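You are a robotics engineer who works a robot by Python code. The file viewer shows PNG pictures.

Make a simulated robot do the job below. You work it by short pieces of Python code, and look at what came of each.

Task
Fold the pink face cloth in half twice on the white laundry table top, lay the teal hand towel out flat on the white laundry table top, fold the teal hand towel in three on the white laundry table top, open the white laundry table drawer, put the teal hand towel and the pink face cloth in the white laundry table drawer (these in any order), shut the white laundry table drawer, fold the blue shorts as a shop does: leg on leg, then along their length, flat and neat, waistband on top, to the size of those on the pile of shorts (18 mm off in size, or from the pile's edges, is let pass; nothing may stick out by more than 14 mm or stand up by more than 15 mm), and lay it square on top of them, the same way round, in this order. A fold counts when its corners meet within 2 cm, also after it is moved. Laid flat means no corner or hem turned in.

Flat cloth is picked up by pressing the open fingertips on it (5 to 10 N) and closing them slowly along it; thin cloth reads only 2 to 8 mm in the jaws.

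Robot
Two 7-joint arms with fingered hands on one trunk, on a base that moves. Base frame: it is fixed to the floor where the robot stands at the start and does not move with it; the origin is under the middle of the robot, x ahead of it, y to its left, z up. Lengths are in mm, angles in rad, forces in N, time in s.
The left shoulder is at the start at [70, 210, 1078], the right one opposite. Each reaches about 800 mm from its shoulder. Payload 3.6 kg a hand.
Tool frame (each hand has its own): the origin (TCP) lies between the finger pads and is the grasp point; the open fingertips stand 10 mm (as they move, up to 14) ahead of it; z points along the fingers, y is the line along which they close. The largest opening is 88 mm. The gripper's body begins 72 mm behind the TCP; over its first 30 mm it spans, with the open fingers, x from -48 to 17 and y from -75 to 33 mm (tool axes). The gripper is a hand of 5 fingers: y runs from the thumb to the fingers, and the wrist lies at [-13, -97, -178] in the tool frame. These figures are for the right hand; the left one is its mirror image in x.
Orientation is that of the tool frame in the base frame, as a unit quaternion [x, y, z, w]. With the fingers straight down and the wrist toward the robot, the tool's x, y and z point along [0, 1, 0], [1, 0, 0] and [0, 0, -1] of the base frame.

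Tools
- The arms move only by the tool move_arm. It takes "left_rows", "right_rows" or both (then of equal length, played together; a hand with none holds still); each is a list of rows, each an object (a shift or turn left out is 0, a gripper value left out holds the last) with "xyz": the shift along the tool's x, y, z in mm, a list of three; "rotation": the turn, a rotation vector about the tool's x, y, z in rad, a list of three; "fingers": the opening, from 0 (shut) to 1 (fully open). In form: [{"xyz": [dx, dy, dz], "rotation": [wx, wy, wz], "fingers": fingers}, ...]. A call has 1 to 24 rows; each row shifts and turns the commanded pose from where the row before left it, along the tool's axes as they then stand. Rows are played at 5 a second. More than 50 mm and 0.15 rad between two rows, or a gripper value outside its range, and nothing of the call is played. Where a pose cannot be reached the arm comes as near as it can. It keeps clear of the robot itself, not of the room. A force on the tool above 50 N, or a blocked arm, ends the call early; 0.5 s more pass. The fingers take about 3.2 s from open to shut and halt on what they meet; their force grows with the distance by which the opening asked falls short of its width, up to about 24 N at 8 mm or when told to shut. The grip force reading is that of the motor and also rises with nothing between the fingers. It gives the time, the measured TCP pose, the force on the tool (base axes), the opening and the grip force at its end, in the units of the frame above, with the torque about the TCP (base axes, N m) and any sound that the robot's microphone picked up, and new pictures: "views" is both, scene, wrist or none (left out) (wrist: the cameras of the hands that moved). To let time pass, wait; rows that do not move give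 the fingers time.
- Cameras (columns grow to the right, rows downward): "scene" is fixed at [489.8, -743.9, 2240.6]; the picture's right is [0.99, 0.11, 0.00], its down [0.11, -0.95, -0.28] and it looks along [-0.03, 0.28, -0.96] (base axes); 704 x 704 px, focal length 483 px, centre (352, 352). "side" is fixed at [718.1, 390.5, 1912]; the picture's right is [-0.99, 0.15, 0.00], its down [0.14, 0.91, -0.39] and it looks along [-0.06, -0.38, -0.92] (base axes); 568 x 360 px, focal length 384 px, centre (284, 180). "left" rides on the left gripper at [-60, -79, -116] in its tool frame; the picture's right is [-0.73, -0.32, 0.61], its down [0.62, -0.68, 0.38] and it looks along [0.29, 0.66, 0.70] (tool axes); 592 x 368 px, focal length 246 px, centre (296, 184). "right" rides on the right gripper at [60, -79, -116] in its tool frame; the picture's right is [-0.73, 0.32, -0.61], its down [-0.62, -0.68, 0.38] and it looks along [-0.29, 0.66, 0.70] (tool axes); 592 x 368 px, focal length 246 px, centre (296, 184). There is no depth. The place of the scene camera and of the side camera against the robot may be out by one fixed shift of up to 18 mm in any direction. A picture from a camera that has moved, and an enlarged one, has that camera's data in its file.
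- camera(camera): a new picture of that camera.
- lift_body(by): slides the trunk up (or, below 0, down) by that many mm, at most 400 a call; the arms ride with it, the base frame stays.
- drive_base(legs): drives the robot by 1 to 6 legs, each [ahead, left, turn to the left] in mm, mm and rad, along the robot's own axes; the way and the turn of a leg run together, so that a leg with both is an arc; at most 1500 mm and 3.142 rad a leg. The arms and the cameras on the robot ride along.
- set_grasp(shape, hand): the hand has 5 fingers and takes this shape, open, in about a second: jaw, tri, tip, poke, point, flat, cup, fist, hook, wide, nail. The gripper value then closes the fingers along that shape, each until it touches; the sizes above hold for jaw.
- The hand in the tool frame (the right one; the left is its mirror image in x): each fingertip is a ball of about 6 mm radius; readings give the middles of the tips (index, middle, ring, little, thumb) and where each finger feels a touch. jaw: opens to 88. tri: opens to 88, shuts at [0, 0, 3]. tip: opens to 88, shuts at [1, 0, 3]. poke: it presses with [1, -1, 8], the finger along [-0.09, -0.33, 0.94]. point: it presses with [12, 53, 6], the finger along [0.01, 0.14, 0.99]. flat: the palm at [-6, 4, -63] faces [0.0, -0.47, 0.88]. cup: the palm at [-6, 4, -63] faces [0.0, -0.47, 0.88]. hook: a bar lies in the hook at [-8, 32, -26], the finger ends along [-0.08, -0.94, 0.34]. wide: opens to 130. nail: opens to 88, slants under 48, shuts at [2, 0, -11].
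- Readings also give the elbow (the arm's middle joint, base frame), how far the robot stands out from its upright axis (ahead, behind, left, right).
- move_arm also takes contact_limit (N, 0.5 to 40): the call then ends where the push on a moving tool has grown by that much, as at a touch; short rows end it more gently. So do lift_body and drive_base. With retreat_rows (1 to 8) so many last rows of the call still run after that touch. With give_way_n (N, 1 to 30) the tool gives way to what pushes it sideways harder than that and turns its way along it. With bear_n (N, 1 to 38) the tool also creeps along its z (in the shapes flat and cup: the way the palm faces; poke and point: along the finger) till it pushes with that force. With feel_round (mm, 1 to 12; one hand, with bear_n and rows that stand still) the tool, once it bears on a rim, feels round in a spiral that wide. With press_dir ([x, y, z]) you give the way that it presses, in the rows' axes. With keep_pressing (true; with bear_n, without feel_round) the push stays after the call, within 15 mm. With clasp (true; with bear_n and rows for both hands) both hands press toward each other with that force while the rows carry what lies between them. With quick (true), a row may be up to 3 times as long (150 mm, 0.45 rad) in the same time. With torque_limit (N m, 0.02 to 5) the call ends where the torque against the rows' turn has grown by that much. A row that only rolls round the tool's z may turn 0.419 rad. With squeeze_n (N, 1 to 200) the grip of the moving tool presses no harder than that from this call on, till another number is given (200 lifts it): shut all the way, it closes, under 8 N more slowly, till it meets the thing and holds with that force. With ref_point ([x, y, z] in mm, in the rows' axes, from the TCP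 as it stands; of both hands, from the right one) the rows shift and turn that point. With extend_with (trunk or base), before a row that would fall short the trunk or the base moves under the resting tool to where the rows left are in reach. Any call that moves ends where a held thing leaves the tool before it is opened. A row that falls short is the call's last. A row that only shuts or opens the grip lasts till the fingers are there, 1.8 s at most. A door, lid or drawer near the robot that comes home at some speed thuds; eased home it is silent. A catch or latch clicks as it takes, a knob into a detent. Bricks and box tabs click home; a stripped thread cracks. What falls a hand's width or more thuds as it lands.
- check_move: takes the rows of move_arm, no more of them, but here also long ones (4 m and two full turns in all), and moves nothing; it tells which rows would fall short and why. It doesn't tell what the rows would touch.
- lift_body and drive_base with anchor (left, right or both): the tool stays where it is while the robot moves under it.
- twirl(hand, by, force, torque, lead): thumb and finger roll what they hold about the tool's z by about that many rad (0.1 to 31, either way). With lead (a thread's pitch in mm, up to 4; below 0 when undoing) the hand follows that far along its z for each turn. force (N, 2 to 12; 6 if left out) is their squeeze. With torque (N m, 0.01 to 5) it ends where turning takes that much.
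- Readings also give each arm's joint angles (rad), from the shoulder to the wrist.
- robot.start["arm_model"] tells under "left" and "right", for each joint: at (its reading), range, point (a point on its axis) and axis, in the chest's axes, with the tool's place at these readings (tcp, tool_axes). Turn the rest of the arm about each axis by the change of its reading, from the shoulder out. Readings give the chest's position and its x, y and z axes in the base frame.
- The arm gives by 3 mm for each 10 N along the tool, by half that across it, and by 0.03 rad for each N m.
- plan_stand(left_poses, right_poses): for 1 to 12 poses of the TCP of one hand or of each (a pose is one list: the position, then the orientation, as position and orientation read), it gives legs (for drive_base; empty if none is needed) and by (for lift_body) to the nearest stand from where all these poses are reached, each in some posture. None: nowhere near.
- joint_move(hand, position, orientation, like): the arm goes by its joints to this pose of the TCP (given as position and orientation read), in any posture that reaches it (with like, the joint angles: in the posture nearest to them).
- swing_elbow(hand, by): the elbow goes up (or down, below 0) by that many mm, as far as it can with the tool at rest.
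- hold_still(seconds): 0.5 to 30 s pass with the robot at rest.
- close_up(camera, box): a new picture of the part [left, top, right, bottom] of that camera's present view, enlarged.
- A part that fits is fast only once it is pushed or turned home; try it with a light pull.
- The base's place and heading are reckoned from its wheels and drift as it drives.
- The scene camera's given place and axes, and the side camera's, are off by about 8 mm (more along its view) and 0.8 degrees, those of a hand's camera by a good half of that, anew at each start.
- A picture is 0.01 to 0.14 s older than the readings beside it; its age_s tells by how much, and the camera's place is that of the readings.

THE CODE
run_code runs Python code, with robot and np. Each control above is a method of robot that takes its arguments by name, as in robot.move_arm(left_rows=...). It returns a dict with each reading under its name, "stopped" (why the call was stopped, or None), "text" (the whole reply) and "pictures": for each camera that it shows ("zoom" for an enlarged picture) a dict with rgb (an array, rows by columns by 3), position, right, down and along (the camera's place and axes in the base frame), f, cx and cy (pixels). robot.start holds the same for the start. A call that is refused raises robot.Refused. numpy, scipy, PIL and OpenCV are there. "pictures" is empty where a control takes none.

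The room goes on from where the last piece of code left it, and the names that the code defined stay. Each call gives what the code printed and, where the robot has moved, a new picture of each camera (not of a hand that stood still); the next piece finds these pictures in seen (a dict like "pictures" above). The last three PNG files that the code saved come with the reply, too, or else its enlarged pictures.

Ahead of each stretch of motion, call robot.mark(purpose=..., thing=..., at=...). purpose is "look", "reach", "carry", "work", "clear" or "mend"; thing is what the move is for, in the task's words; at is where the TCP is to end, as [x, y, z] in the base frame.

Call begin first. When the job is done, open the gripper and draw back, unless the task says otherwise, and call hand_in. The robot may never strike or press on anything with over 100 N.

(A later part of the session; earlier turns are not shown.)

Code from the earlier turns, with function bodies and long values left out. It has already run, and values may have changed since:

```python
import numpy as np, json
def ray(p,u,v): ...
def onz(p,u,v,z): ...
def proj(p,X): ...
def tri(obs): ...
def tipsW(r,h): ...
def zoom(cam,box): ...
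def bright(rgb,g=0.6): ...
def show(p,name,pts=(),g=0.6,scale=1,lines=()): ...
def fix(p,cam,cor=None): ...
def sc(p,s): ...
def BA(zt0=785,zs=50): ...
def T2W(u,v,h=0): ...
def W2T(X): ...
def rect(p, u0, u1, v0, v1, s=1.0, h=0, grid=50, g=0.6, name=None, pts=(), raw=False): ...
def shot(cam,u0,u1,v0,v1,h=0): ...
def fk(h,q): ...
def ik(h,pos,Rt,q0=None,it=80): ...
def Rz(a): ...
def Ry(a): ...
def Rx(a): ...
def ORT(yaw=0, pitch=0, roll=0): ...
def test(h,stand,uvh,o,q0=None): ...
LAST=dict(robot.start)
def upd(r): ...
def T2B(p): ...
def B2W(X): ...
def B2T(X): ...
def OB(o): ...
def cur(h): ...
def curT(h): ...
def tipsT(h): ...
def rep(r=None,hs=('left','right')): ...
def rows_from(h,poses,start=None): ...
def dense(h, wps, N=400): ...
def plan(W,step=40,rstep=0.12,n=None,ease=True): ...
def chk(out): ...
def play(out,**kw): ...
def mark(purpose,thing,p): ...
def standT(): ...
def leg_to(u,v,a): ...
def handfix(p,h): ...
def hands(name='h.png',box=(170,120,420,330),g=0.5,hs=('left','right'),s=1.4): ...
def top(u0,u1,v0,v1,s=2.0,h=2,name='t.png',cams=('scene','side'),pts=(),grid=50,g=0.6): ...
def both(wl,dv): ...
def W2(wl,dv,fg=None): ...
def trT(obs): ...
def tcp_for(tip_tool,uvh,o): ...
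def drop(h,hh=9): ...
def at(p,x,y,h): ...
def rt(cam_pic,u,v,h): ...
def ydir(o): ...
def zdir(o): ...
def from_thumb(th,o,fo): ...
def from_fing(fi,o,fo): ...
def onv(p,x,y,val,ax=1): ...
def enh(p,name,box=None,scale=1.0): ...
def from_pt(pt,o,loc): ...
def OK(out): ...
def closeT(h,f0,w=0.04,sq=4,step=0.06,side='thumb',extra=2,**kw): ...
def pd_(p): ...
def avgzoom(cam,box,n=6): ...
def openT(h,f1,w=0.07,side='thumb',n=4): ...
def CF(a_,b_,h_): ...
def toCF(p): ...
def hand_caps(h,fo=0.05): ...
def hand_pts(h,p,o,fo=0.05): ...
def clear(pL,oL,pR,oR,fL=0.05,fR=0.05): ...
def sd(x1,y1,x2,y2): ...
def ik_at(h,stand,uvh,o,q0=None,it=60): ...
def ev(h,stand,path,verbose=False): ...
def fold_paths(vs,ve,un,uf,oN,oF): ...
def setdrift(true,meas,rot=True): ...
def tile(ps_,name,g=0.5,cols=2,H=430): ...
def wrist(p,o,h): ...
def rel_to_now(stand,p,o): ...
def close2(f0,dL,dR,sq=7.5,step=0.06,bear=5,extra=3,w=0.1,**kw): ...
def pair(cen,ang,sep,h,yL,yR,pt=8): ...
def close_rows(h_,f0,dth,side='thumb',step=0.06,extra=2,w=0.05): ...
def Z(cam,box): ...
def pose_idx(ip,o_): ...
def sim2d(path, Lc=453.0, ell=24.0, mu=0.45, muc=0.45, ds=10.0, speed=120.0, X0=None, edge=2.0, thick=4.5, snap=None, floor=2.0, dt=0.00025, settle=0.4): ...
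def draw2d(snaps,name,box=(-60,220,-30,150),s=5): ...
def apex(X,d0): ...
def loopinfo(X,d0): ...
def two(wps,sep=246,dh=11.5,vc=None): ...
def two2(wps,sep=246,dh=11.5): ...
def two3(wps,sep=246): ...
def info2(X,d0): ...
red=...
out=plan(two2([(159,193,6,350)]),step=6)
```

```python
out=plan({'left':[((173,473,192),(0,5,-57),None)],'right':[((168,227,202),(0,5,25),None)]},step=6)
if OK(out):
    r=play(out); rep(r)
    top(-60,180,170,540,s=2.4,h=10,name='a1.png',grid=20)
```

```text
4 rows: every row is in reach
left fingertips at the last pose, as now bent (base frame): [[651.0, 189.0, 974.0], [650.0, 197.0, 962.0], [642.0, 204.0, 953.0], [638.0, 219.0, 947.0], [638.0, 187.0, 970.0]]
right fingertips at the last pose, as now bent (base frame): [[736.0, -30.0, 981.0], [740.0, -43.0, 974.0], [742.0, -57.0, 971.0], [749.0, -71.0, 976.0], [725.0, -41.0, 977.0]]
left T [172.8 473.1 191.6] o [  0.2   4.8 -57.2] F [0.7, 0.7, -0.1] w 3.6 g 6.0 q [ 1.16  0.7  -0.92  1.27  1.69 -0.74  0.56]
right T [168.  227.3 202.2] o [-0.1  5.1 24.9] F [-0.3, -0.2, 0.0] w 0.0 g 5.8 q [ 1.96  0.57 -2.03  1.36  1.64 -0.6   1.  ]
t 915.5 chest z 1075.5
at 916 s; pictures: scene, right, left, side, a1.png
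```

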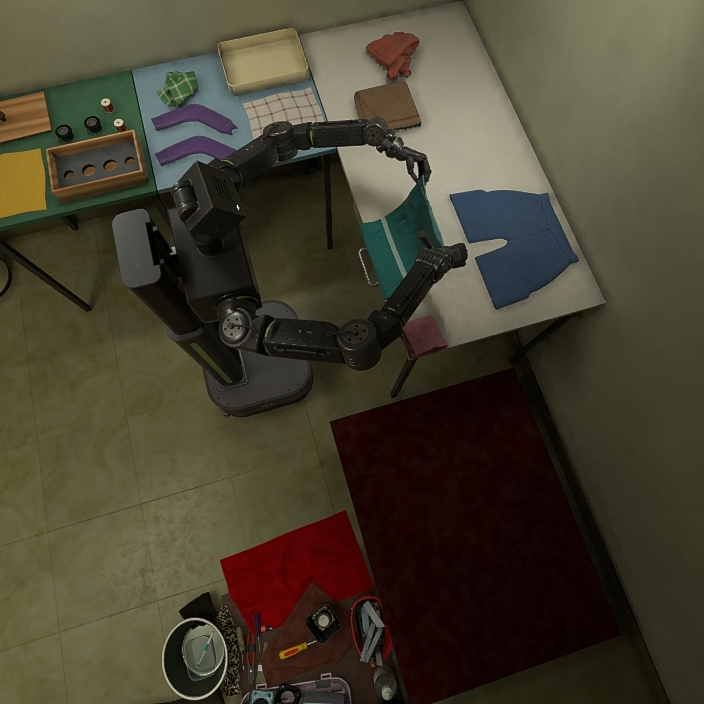

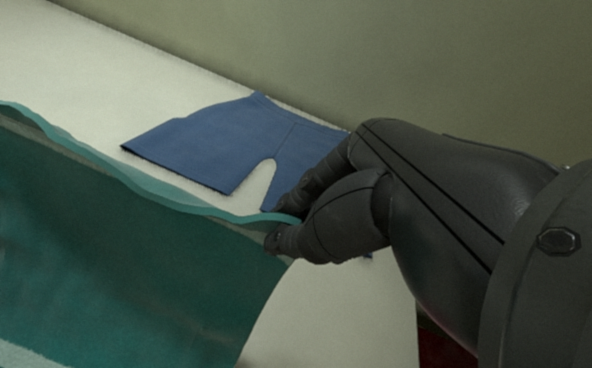

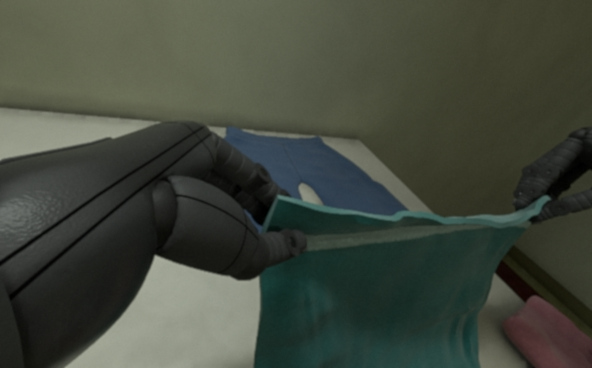

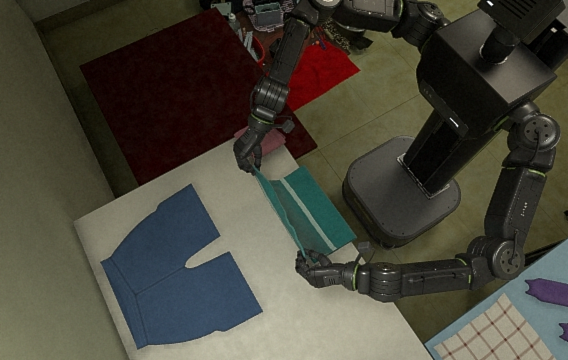

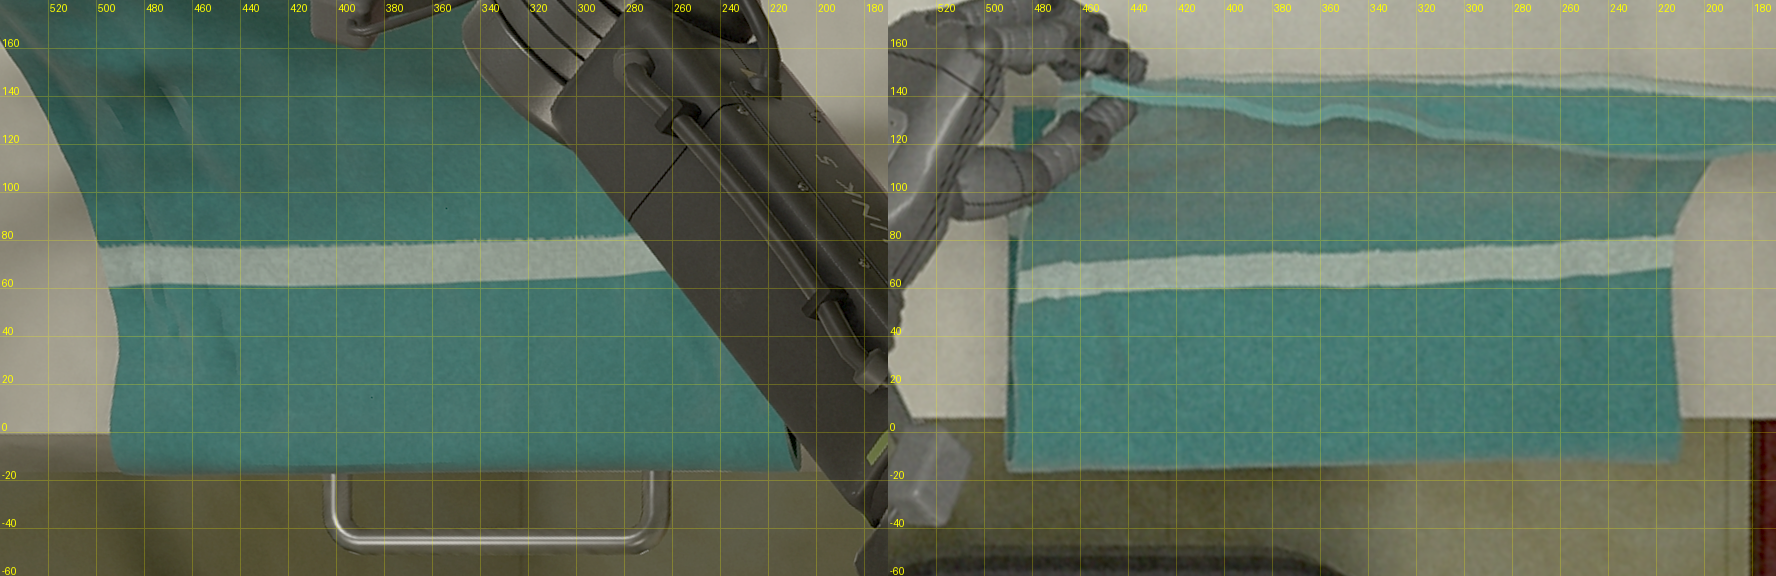

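```python
def two4(wps,sep=246,sk=0):
    return {'left':[((w[0]-sk,w[3]+sep/2,w[1]),(0,w[2],-57),None) for w in wps],
            'right':[((w[0]+sk-11.5*np.sin(np.radians(w[2])),w[3]-sep/2,w[1]+11.5*np.cos(np.radians(w[2]))),(0,w[2],25),None) for w in wps]}
out=plan(two4([(165,165,8,350),(140,135,18,350),(102,105,34,350),(58,72,50,351)]),step=14)
if OK(out):
    mark('work','teal hand towel',(58,474,72))
    r=play(out); rep(r)
    top(-60,180,170,540,s=2.4,h=14,name='a1.png',grid=20)
    pl=Z('left',(150,120,592,368)); pr=Z('right',(0,120,442,368)); tile([pl,pr],'a3.png',H=500)
```

```text
17 rows: every row is in reach
left fingertips at the last pose, as now bent (base frame): [[542.0, 145.0, 858.0], [548.0, 155.0, 851.0], [548.0, 166.0, 841.0], [546.0, 182.0, 838.0], [535.0, 145.0, 846.0]]
right fingertips at the last pose, as now bent (base frame): [[625.0, -76.0, 861.0], [634.0, -87.0, 856.0], [639.0, -99.0, 852.0], [643.0, -115.0, 855.0], [621.0, -84.0, 849.0]]
left T [ 57.7 474.3  72.1] o [ -0.1  49.9 -56.9] F [1.6, 1.1, 0.9] w 3.3 g 6.1 q [ 0.2   0.45 -0.17  1.64  2.1  -0.55 -0.94]
right T [ 49.4 227.8  79.2] o [-0.3 49.7 25.3] F [1.3, 0.2, -1.0] w 0.0 g 5.7 q [ 1.16  0.92 -1.73  2.04 -0.7  -0.9   2.24]
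t 920.6 chest z 1074.8
at 921 s; pictures: scene, right, left, side, a1.png, a3.png
```

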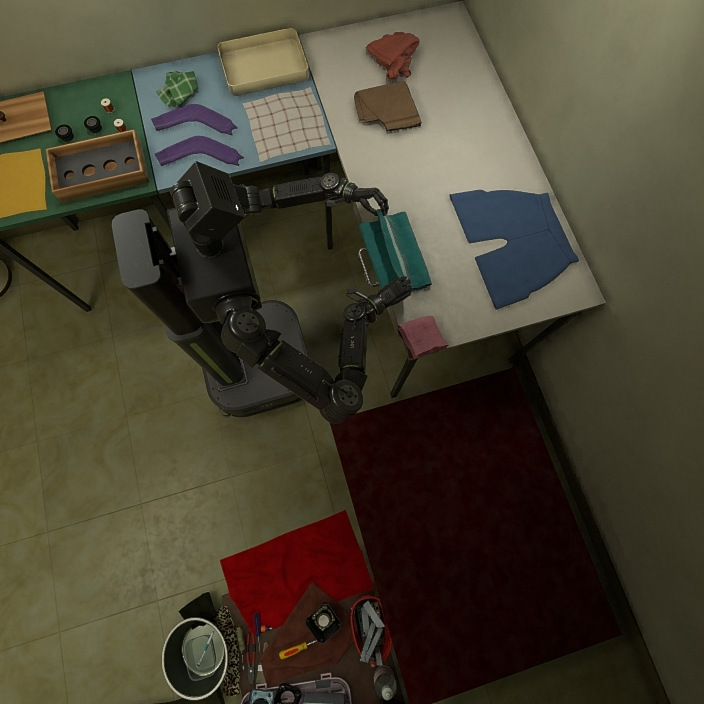

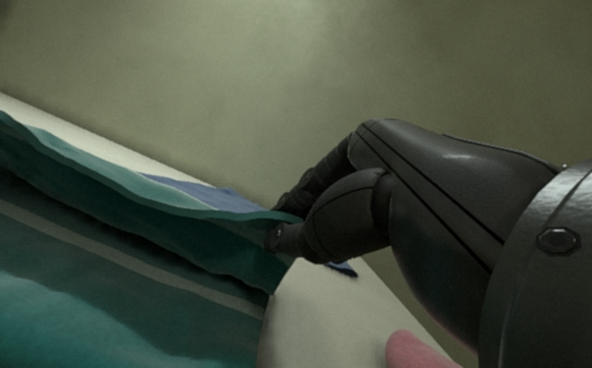

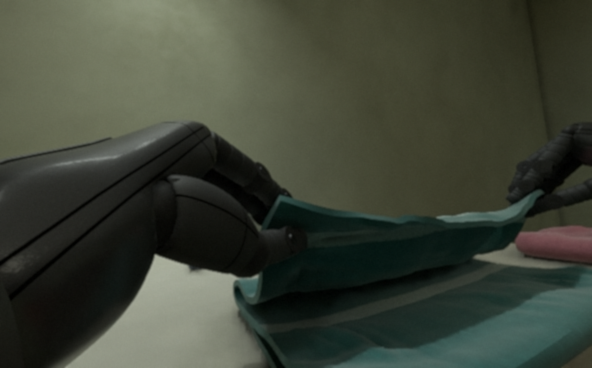

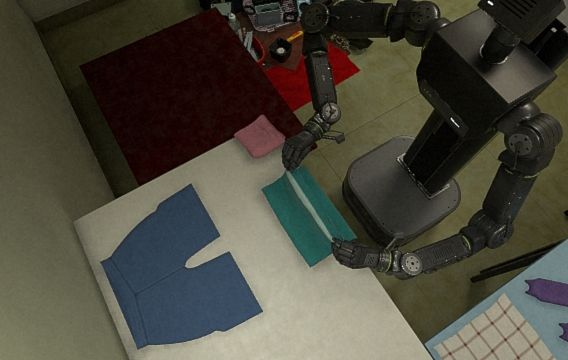

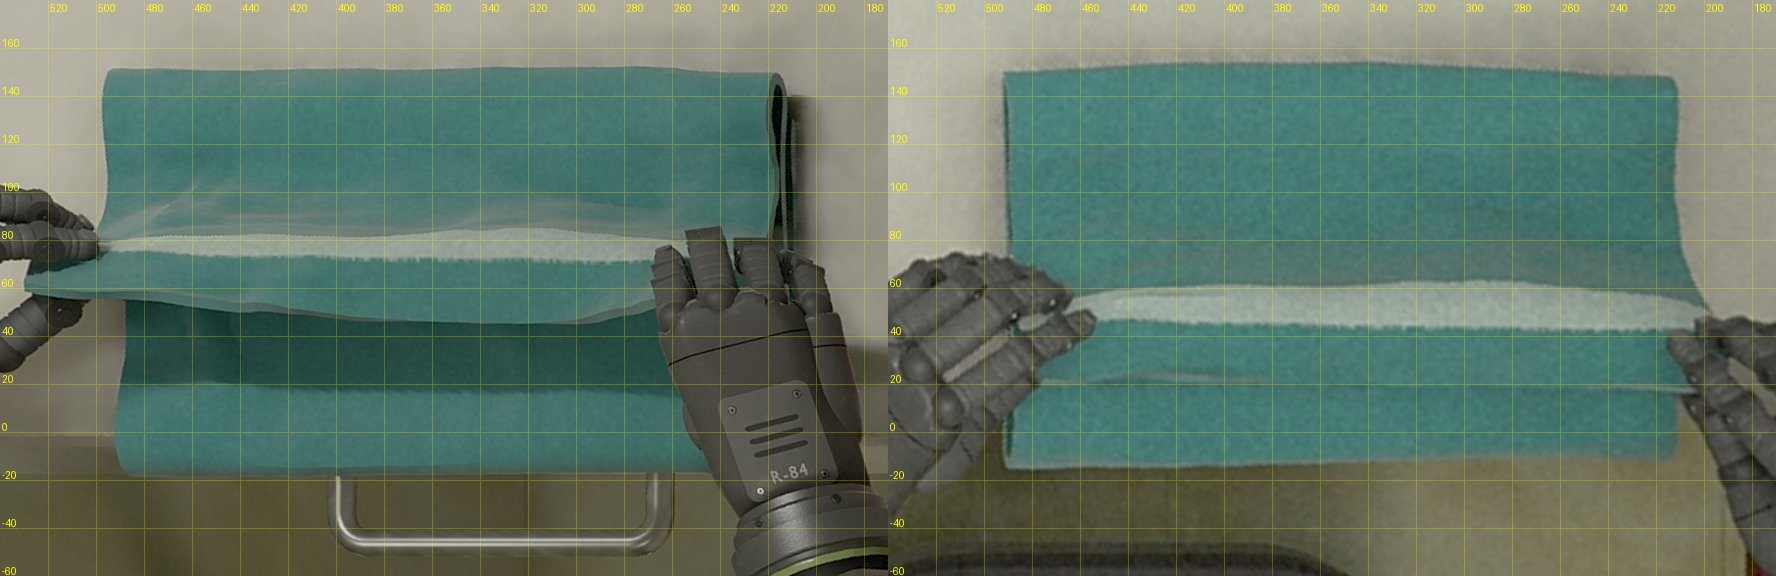

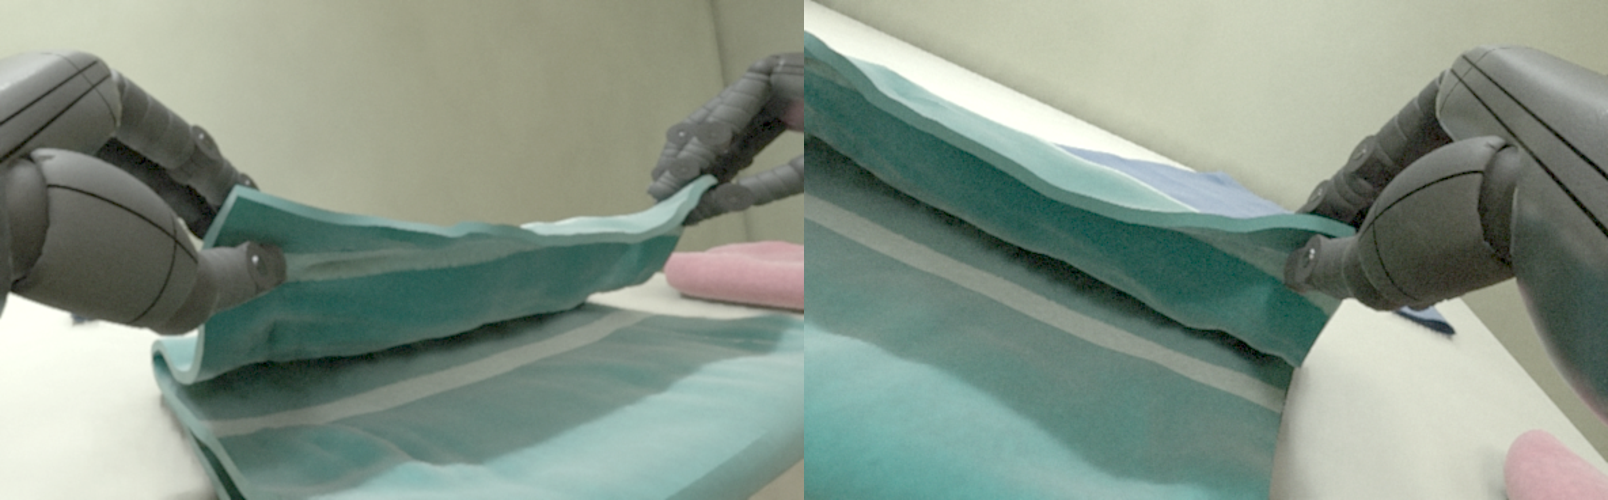

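```python
out=plan({'left':[((34,474.5,54),(0,57,-57),None),((13,475,43),(0,62,-57),None)],'right':[((27,228,56),(0,56,25),None),((6,228,41),(0,61,25),None)]},step=10)
if OK(out):
    mark('work','teal hand towel',(13,475,43))
    r=play(out); rep(r)
    top(-60,180,170,540,s=2.4,h=16,name='a1.png',grid=20)
    pl=Z('left',(150,120,592,368)); pr=Z('right',(0,120,442,368)); tile([pl,pr],'a3.png',H=500)
```

```text
8 rows: every row is in reach
left fingertips at the last pose, as now bent (base frame): [[499.0, 127.0, 830.0], [506.0, 139.0, 824.0], [508.0, 150.0, 815.0], [507.0, 166.0, 814.0], [495.0, 128.0, 817.0]]
right fingertips at the last pose, as now bent (base frame): [[585.0, -93.0, 825.0], [594.0, -104.0, 819.0], [601.0, -115.0, 815.0], [604.0, -132.0, 818.0], [583.0, -99.0, 811.0]]
left T [ 13.3 474.7  42.9] o [ -0.2  62.  -56.7] F [1.2, 1.0, 1.5] w 3.3 g 6.1 q [ 0.04  0.28  0.01  1.62  2.23 -0.79 -1.35]
right T [  6.1 227.8  41.2] o [ 0.4 61.2 24.8] F [0.8, 0.1, -2.0] w 0.0 g 6.0 q [ 0.95  0.9  -1.76  1.99 -1.15 -1.08  2.37]
t 923.3 chest z 1074.6
at 923 s; pictures: scene, right, left, side, a1.png, a3.png
```

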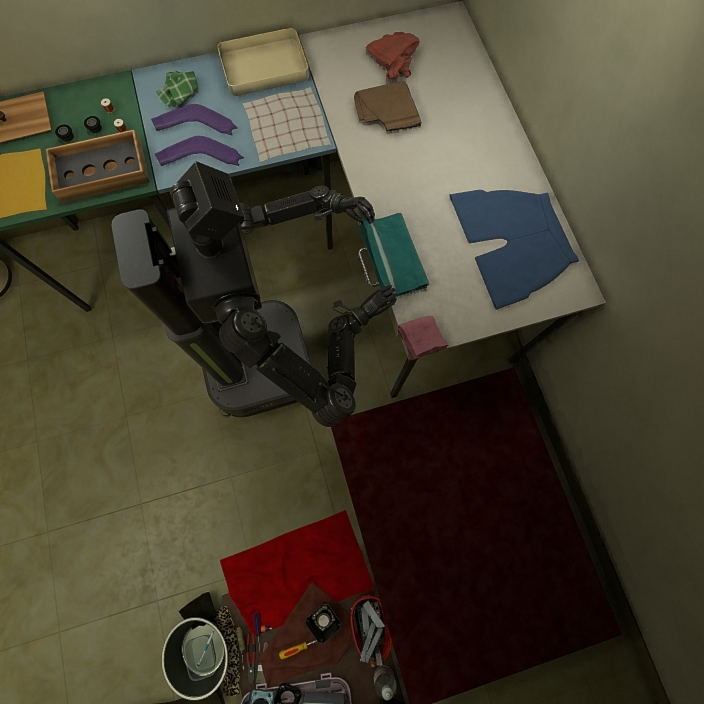

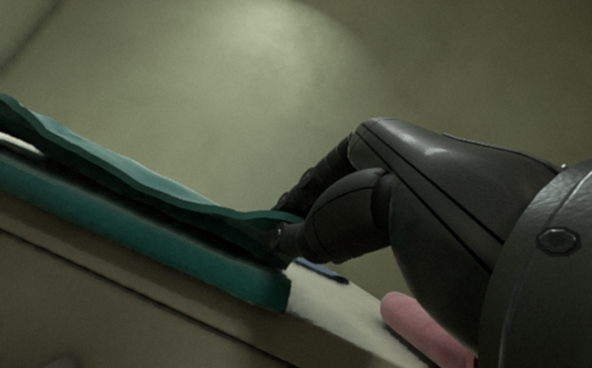

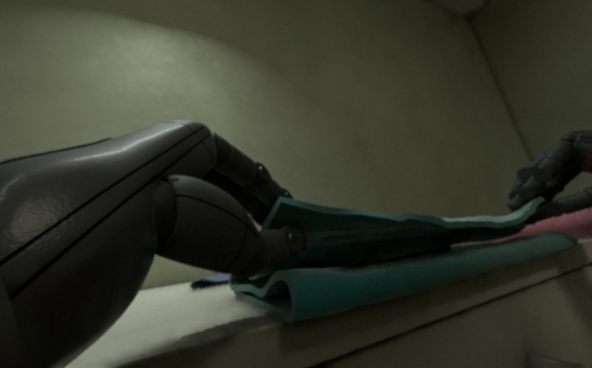

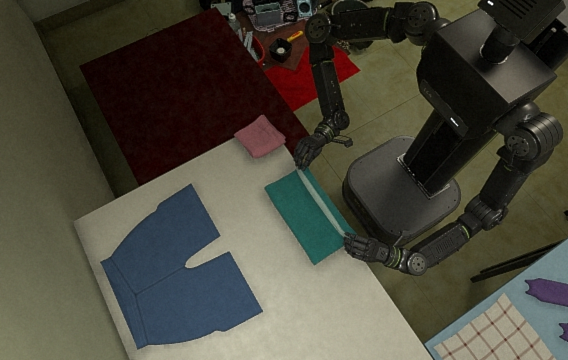

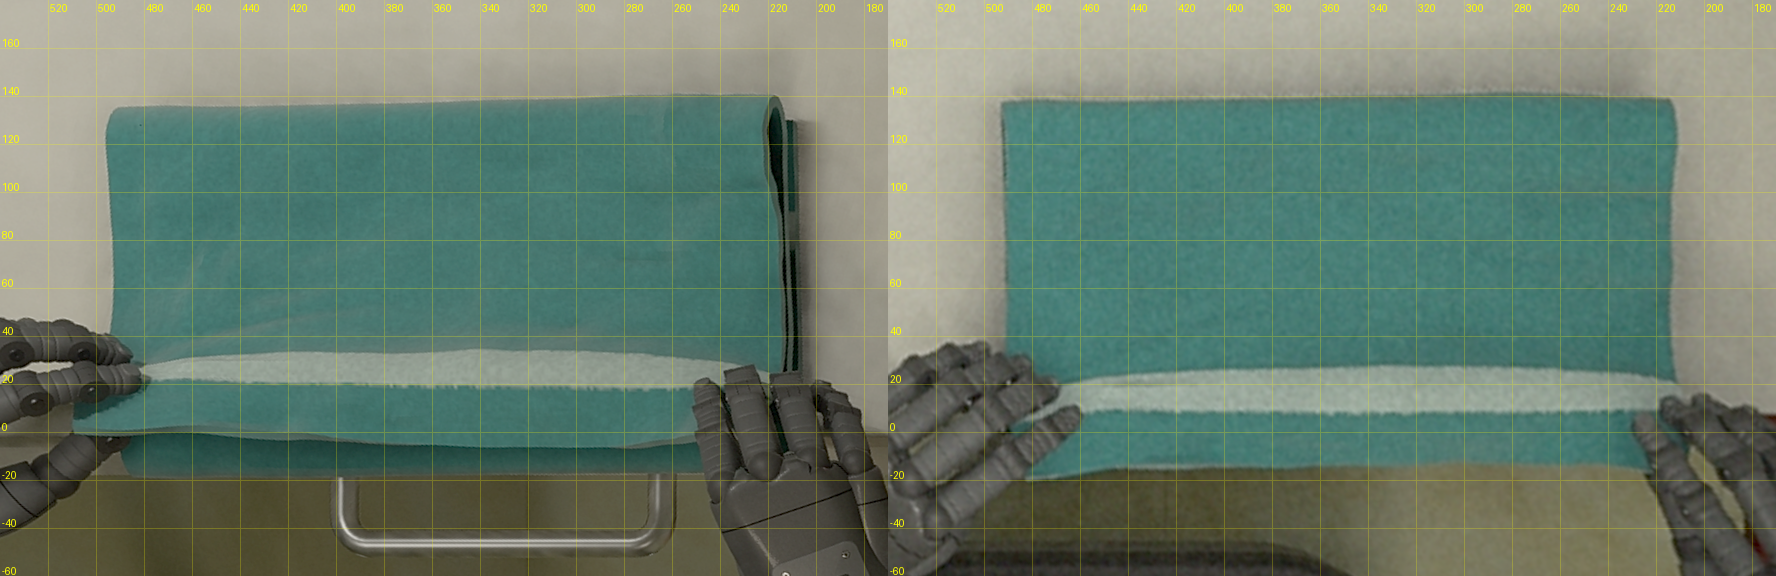

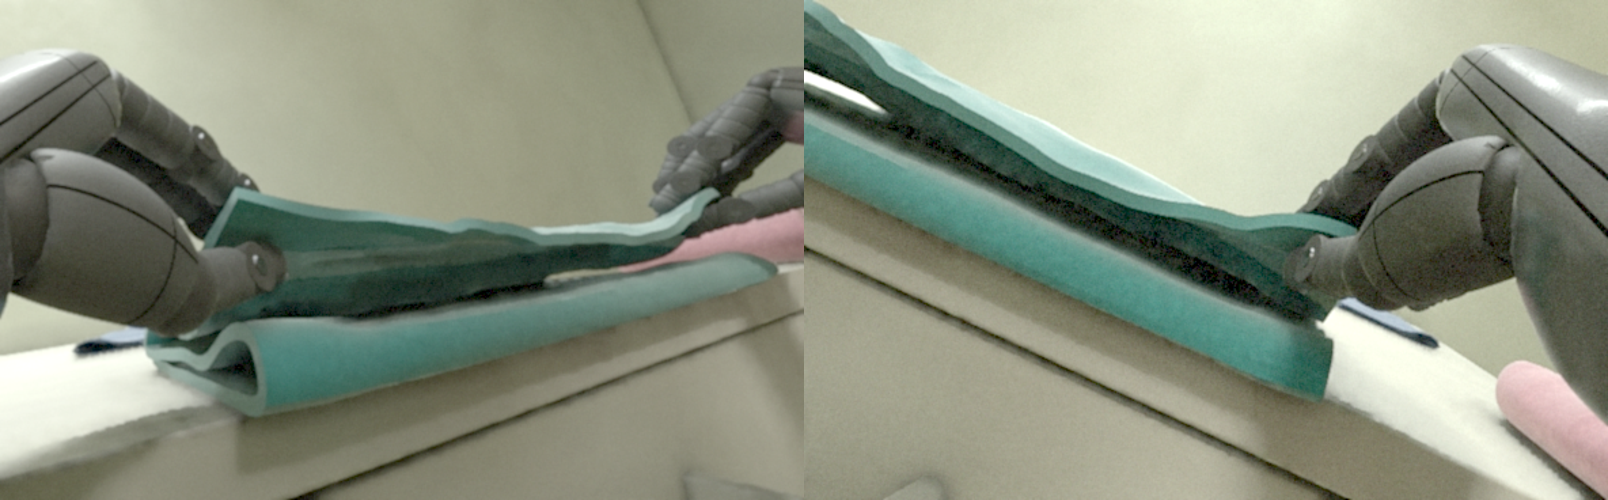

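```python
def open_rows(h_,f1,w=0.05,side='thumb',n=3,wait=1):
    rows=[];fp=w
    for ff in np.linspace(w,f1,n+1)[1:]:
        d_=44*(ff-fp);fp=ff
        rows.append({'xyz':[0,{'thumb':d_,'finger':-d_,'mid':0}[side],0],'fingers':float(ff)})
    return rows+[{'xyz':[0,0,0]}]*wait
def shift_rows(h_,d_,n,o_=None):
    Rm=ORT(*(curT(h_)[1] if o_ is None else o_)); w_=np.minimum(1,np.minimum(np.arange(1,n+1),np.arange(n,0,-1))/2.); w_=w_/w_.sum()
    return [{'xyz':[float(x) for x in Rm.T@np.array(d_,float)*q_]} for q_ in w_]
rl=open_rows('left',0.3,n=4,wait=2)+shift_rows('left',(-3,36,0),7)
rr=open_rows('right',0.3,w=0.02,n=4,wait=2)+shift_rows('right',(-6,-34,0),7)
if OK({'left_rows':rl,'right_rows':rr}):
    mark('clear','teal hand towel',(15,511,52))
    r=upd(robot.move_arm(left_rows=rl,right_rows=rr)); rep(r)
    top(-60,180,170,540,s=2.4,h=16,name='a1.png',grid=20)
    pl=Z('left',(150,120,592,368)); pr=Z('right',(0,120,442,368)); tile([pl,pr],'a3.png',H=500)
```

```text
13 rows: every row is in reach
left fingertips at the last pose, as now bent (base frame): [[487.0, 161.0, 840.0], [494.0, 173.0, 834.0], [496.0, 184.0, 825.0], [495.0, 200.0, 824.0], [483.0, 163.0, 827.0]]
right fingertips at the last pose, as now bent (base frame): [[599.0, -124.0, 835.0], [609.0, -134.0, 830.0], [614.0, -147.0, 826.0], [617.0, -163.0, 829.0], [597.0, -131.0, 822.0]]
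left T [ 16.4 511.7  52.7] o [ -0.2  62.  -56.7] F [0.3, 1.6, 0.7] w 26.1 g 0.1 q [ 0.05  0.33  0.07  1.6   2.25 -0.85 -1.31]
right T [  6.  193.4  52.2] o [ 0.5 61.2 24.6] F [1.3, -0.9, -1.2] w 25.8 g 0.0 q [ 0.98  1.01 -1.77  2.03 -1.19 -1.03  2.44]
t 926.6 chest z 1075.0
at 927 s; pictures: scene, right, left, side, a1.png, a3.png
```

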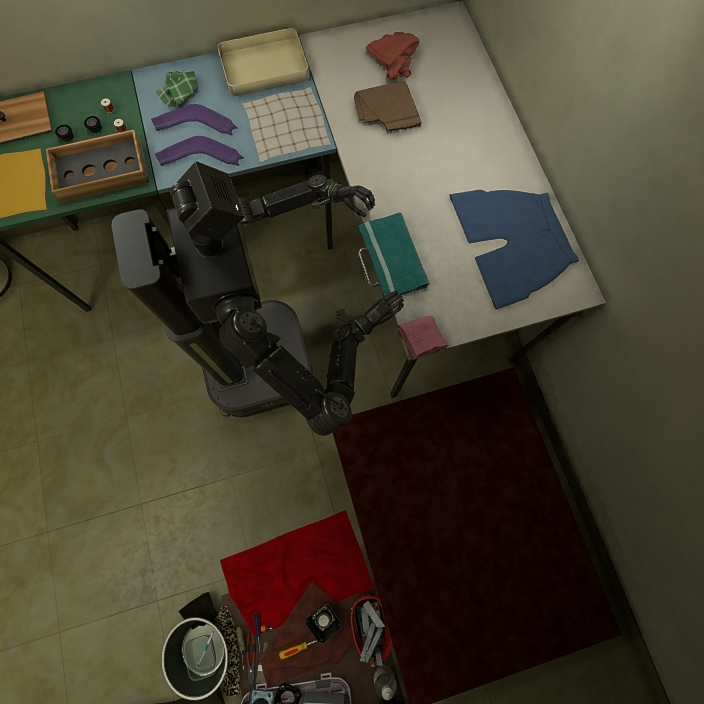

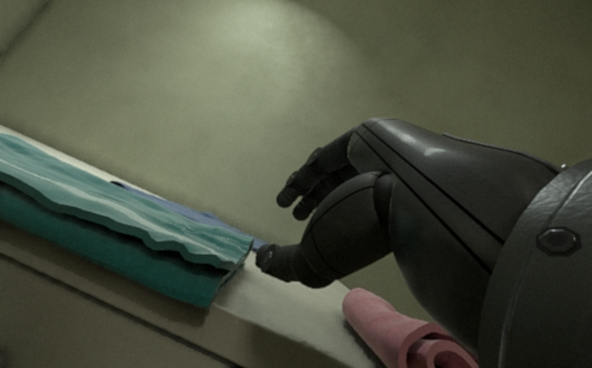

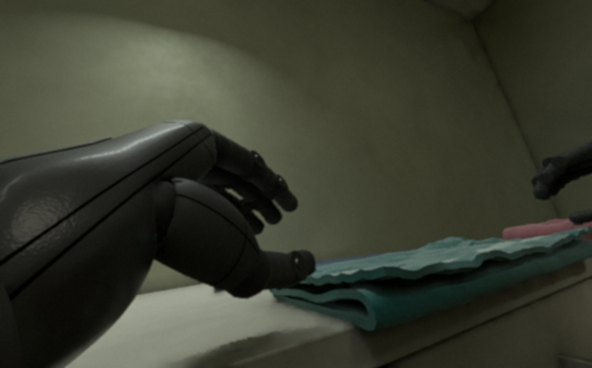

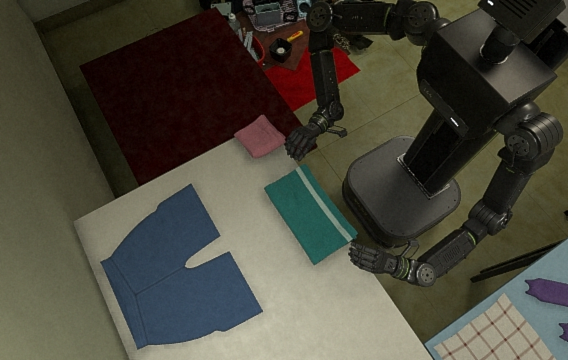

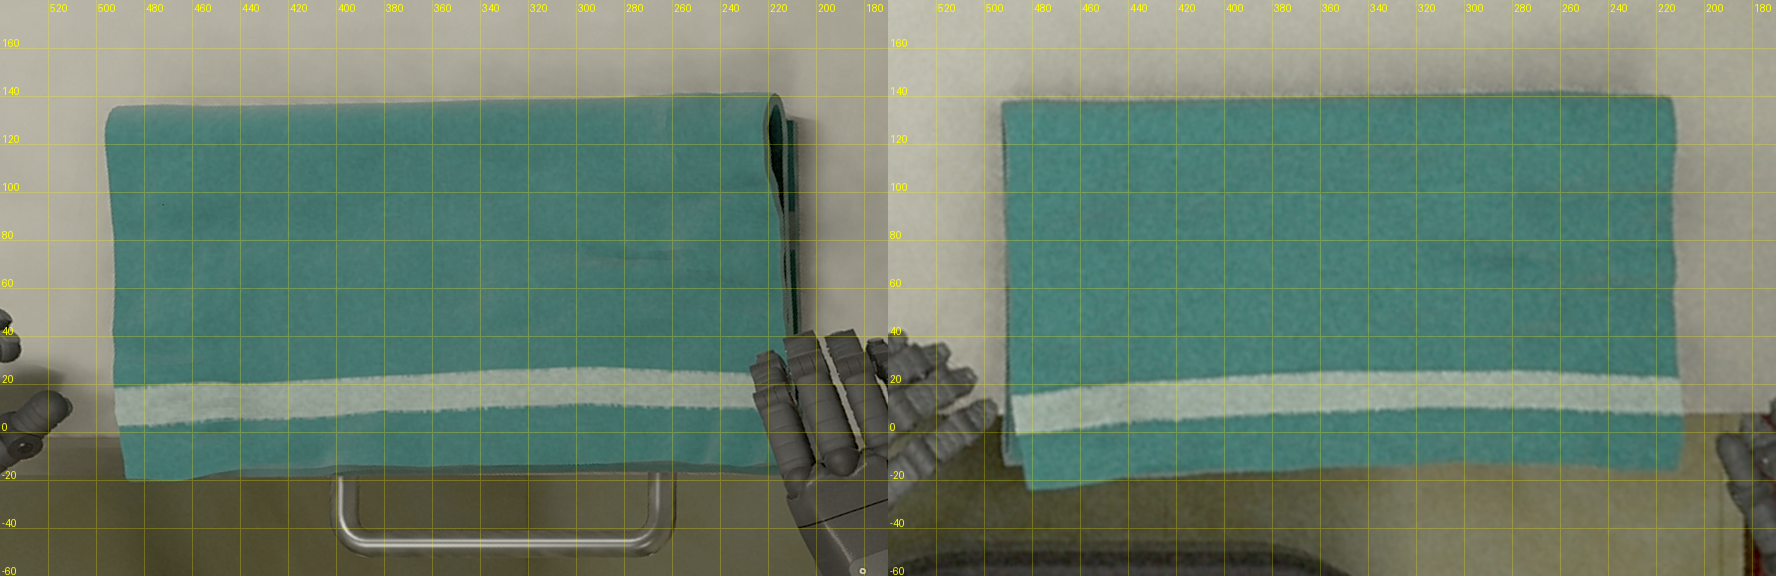

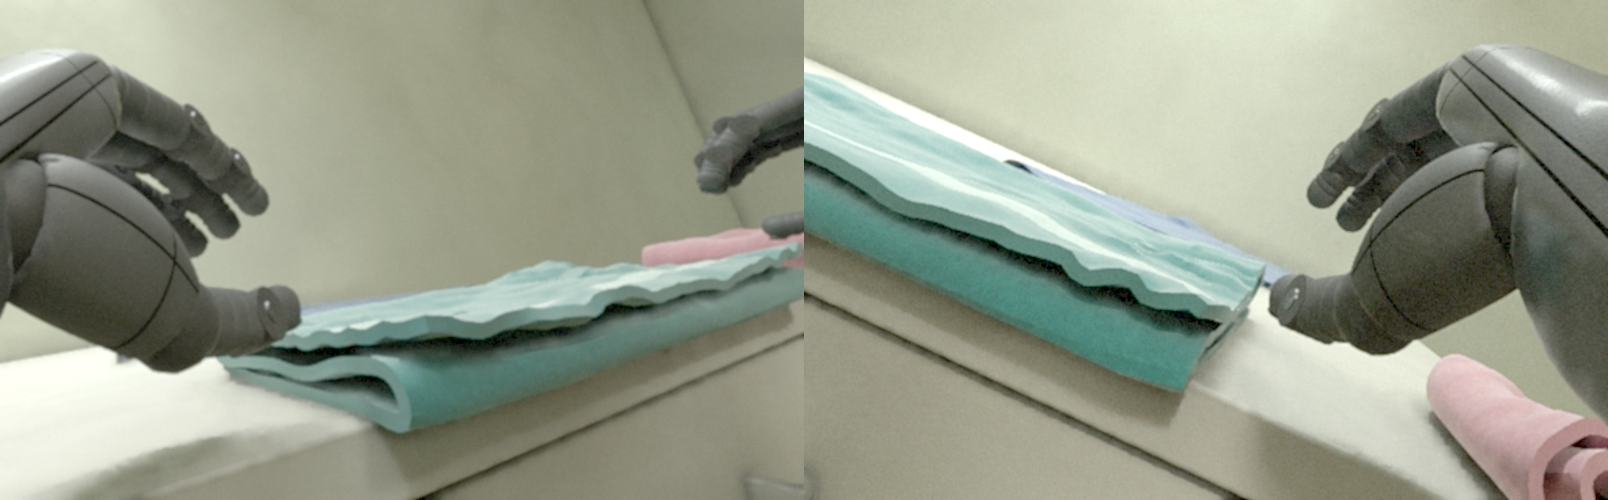

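```python
ps=avgzoom('scene',(345,235,405,295),3); pd=avgzoom('side',(300,160,370,250),3)
show(ps,'a1.png',scale=1.4,pts=[T2W(-28,v_,-74) for v_ in (297,371,445)]); show(pd,'a2.png',scale=2.2,pts=[T2W(-28,v_,-74) for v_ in (297,371,445)])
pl=Z('left',(250,230,592,368)); pr=Z('right',(0,120,342,368))
print(LAST['stands out'],LAST['trunk travel left (down, up)'])
p5=avgzoom('scene',(405,255,440,305),3); show(p5,'a3.png',scale=1.2)
```

```text
[570.0, 270.0, 400.0, 520.0] [-611.0, 329.0]
at 927 s; pictures: a1.png, a2.png, a3.png
```

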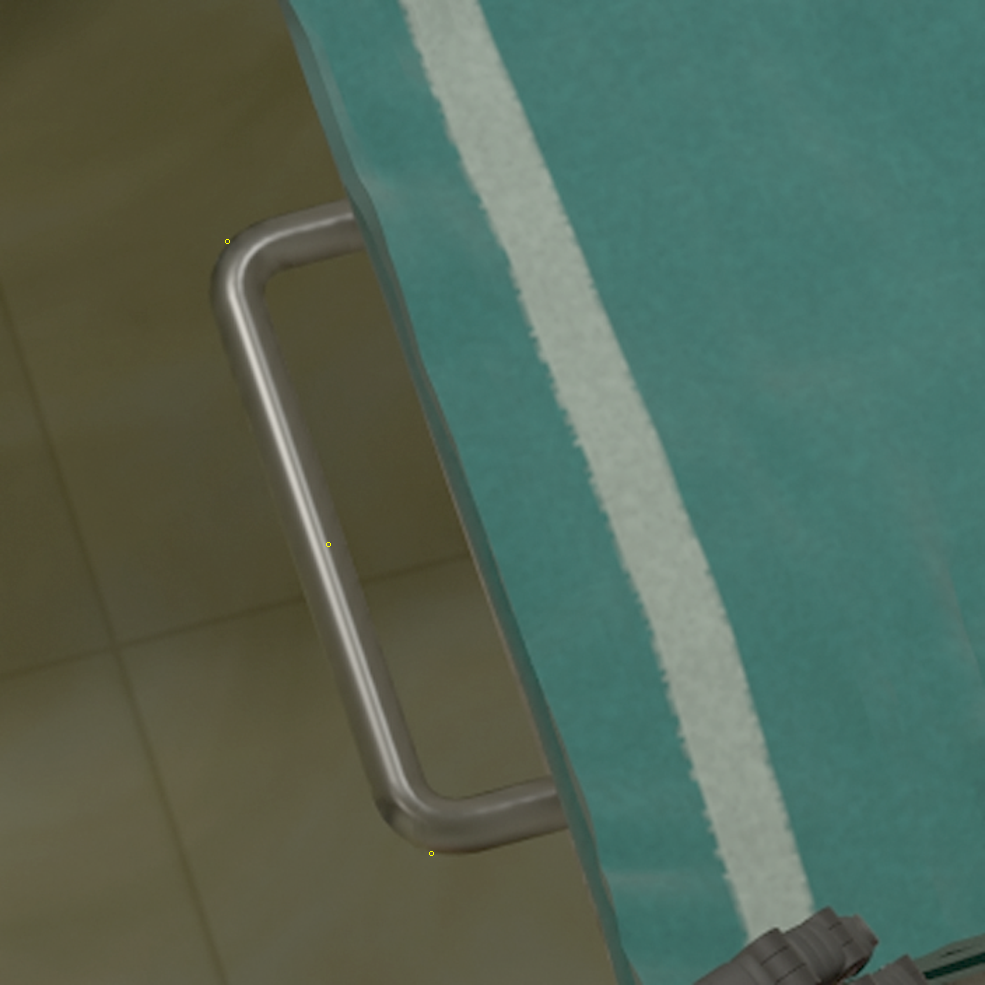

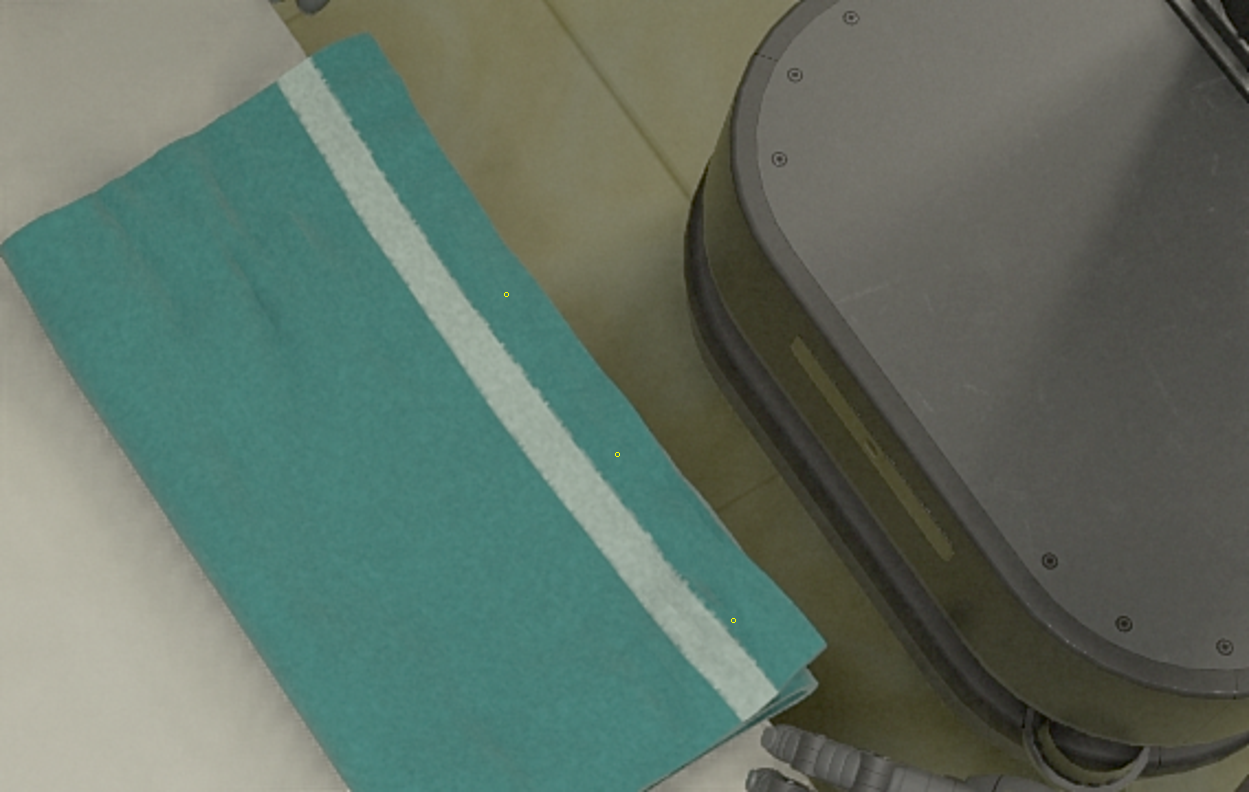

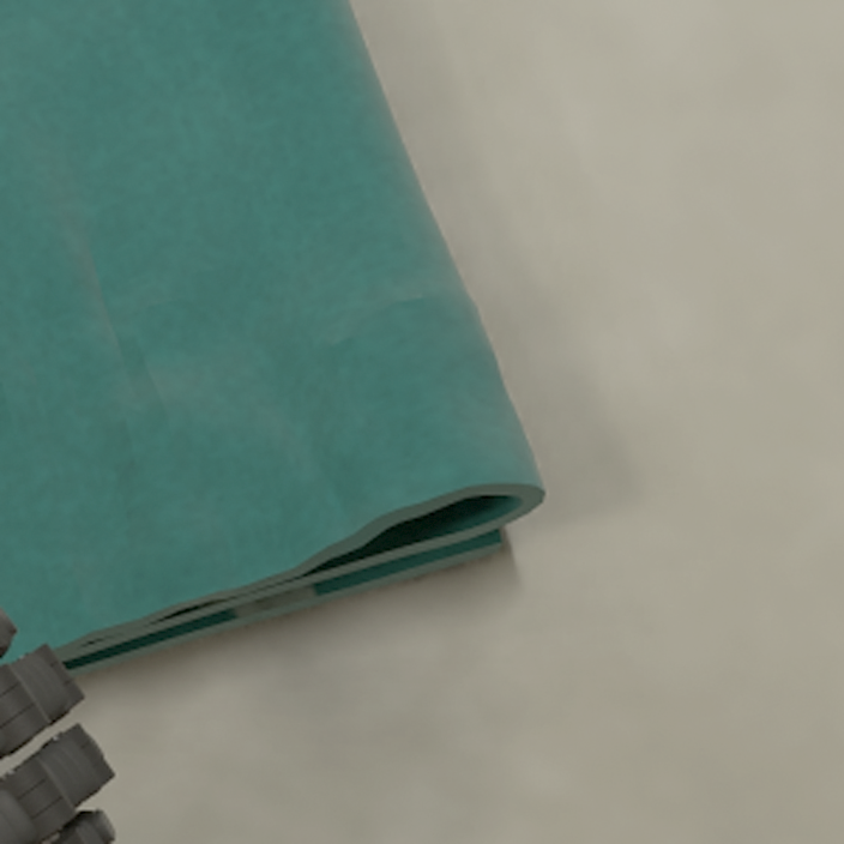

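```python
for stn in ((-620,330,0,1074),(-660,330,0,1074),(-660,330,0,1000),(-700,300,0,1000)):
    for h_,vv,yw in (('left',385,-5),('right',357,5)):
        print(stn,h_,[[float(round(ev(h_,stn,[((uu,vv,-74),(yw,pt,0))]),2)) for uu in (-20,-120,-220,-320)] for pt in (60,75)])
```

```text
(-620, 330, 0, 1074) left [[0.62, 0.56, 0.19, -0.41], [0.33, 0.32, 0.26, -0.35]]
(-620, 330, 0, 1074) right [[0.0, -0.39, -0.6, -0.6], [0.25, -0.03, -0.53, -0.6]]
(-660, 330, 0, 1074) left [[0.64, 0.59, 0.5, -0.13], [0.31, 0.33, 0.29, -0.13]]
(-660, 330, 0, 1074) right [[0.19, -0.41, -0.6, -0.6], [-0.11, 0.09, -0.28, -0.53]]
(-660, 330, 0, 1000) left [[0.69, 0.64, 0.46, -0.11], [0.48, 0.47, 0.42, -0.08]]
(-660, 330, 0, 1000) right [[-0.62, -0.79, -0.6, -0.48], [0.28, -0.04, -0.46, -0.6]]
(-700, 300, 0, 1000) left [[0.7, 0.7, 0.51, 0.26], [0.49, 0.49, 0.45, 0.32]]
(-700, 300, 0, 1000) right [[0.05, -0.98, -0.6, -0.41], [0.12, 0.16, -0.12, -0.6]]
at 927 s; pictures: none, as the robot has not moved
```

```python
s4=(-680,300,0,1074)
print([float(round(ev('left',s4,[((uu,385,-74),(-5,68,0))]),2)) for uu in (-20,-120,-220,-280,-320)])
mark('reach','white laundry table drawer',(-152,482,53))
r=upd(robot.drive_base(legs=[leg_to(-680,300,0)])); rep(r); print(standT())
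oH=(-3,68,0)
out=plan({'left':[((-135,430,-20),(-2,66,-25),0.45),((-75,378,-84),oH,0.45)]},step=35,rstep=.12)
if OK(out):
    mark('reach','white laundry table drawer',(-75,378,-84))
    r=play(out); rep(r,('left',)); print(tipsT('left').round(1))
    pl=Z('left',(100,60,592,368)); show(pl,'a1.png',scale=2,pts=[T2W(-29,v_,-74) for v_ in (310,340,371,400,432)])
    ps=Z('scene',(320,225,390,295)); show(ps,'a2.png',scale=1.3,pts=[T2W(*t_) for t_ in tipsT('left')])
    pd=Z('side',(320,180,400,250)); show(pd,'a3.png',scale=2,pts=[T2W(*t_) for t_ in tipsT('left')])
```

```text
[0.46, 0.47, 0.42, 0.36, 0.19]
left T [-156.2  480.4   53.2] o [ -0.1  62.1 -56.9] F [1.9, 1.9, 0.3] w 26.1 g 0.0 q [ 0.05  0.33  0.07  1.6   2.25 -0.85 -1.31]
right T [-167.4  162.1   52.7] o [ 0.1 61.2 24.9] F [1.0, -0.3, -1.6] w 25.8 g 0.0 q [ 0.98  1.01 -1.77  2.03 -1.19 -1.04  2.44]
t 928.4 chest z 1075.0
[-688.299  303.666   -0.003]
11 rows: left hand would fall short: row 9, 11 (row 9: the arm would meet the robot's body; short by 12.0 mm and 0.052 rad; another posture of the arm reaches the last pose; with extend_with the robot looks for a place from which the rows are in reach)
left fingertips at the last pose, as now bent (base frame): [[463.0, 6.0, 712.0], [458.0, 20.0, 712.0], [451.0, 31.0, 713.0], [439.0, 41.0, 718.0], [447.0, 6.0, 676.0]]
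at 928 s; pictures: scene, right, left, side
```

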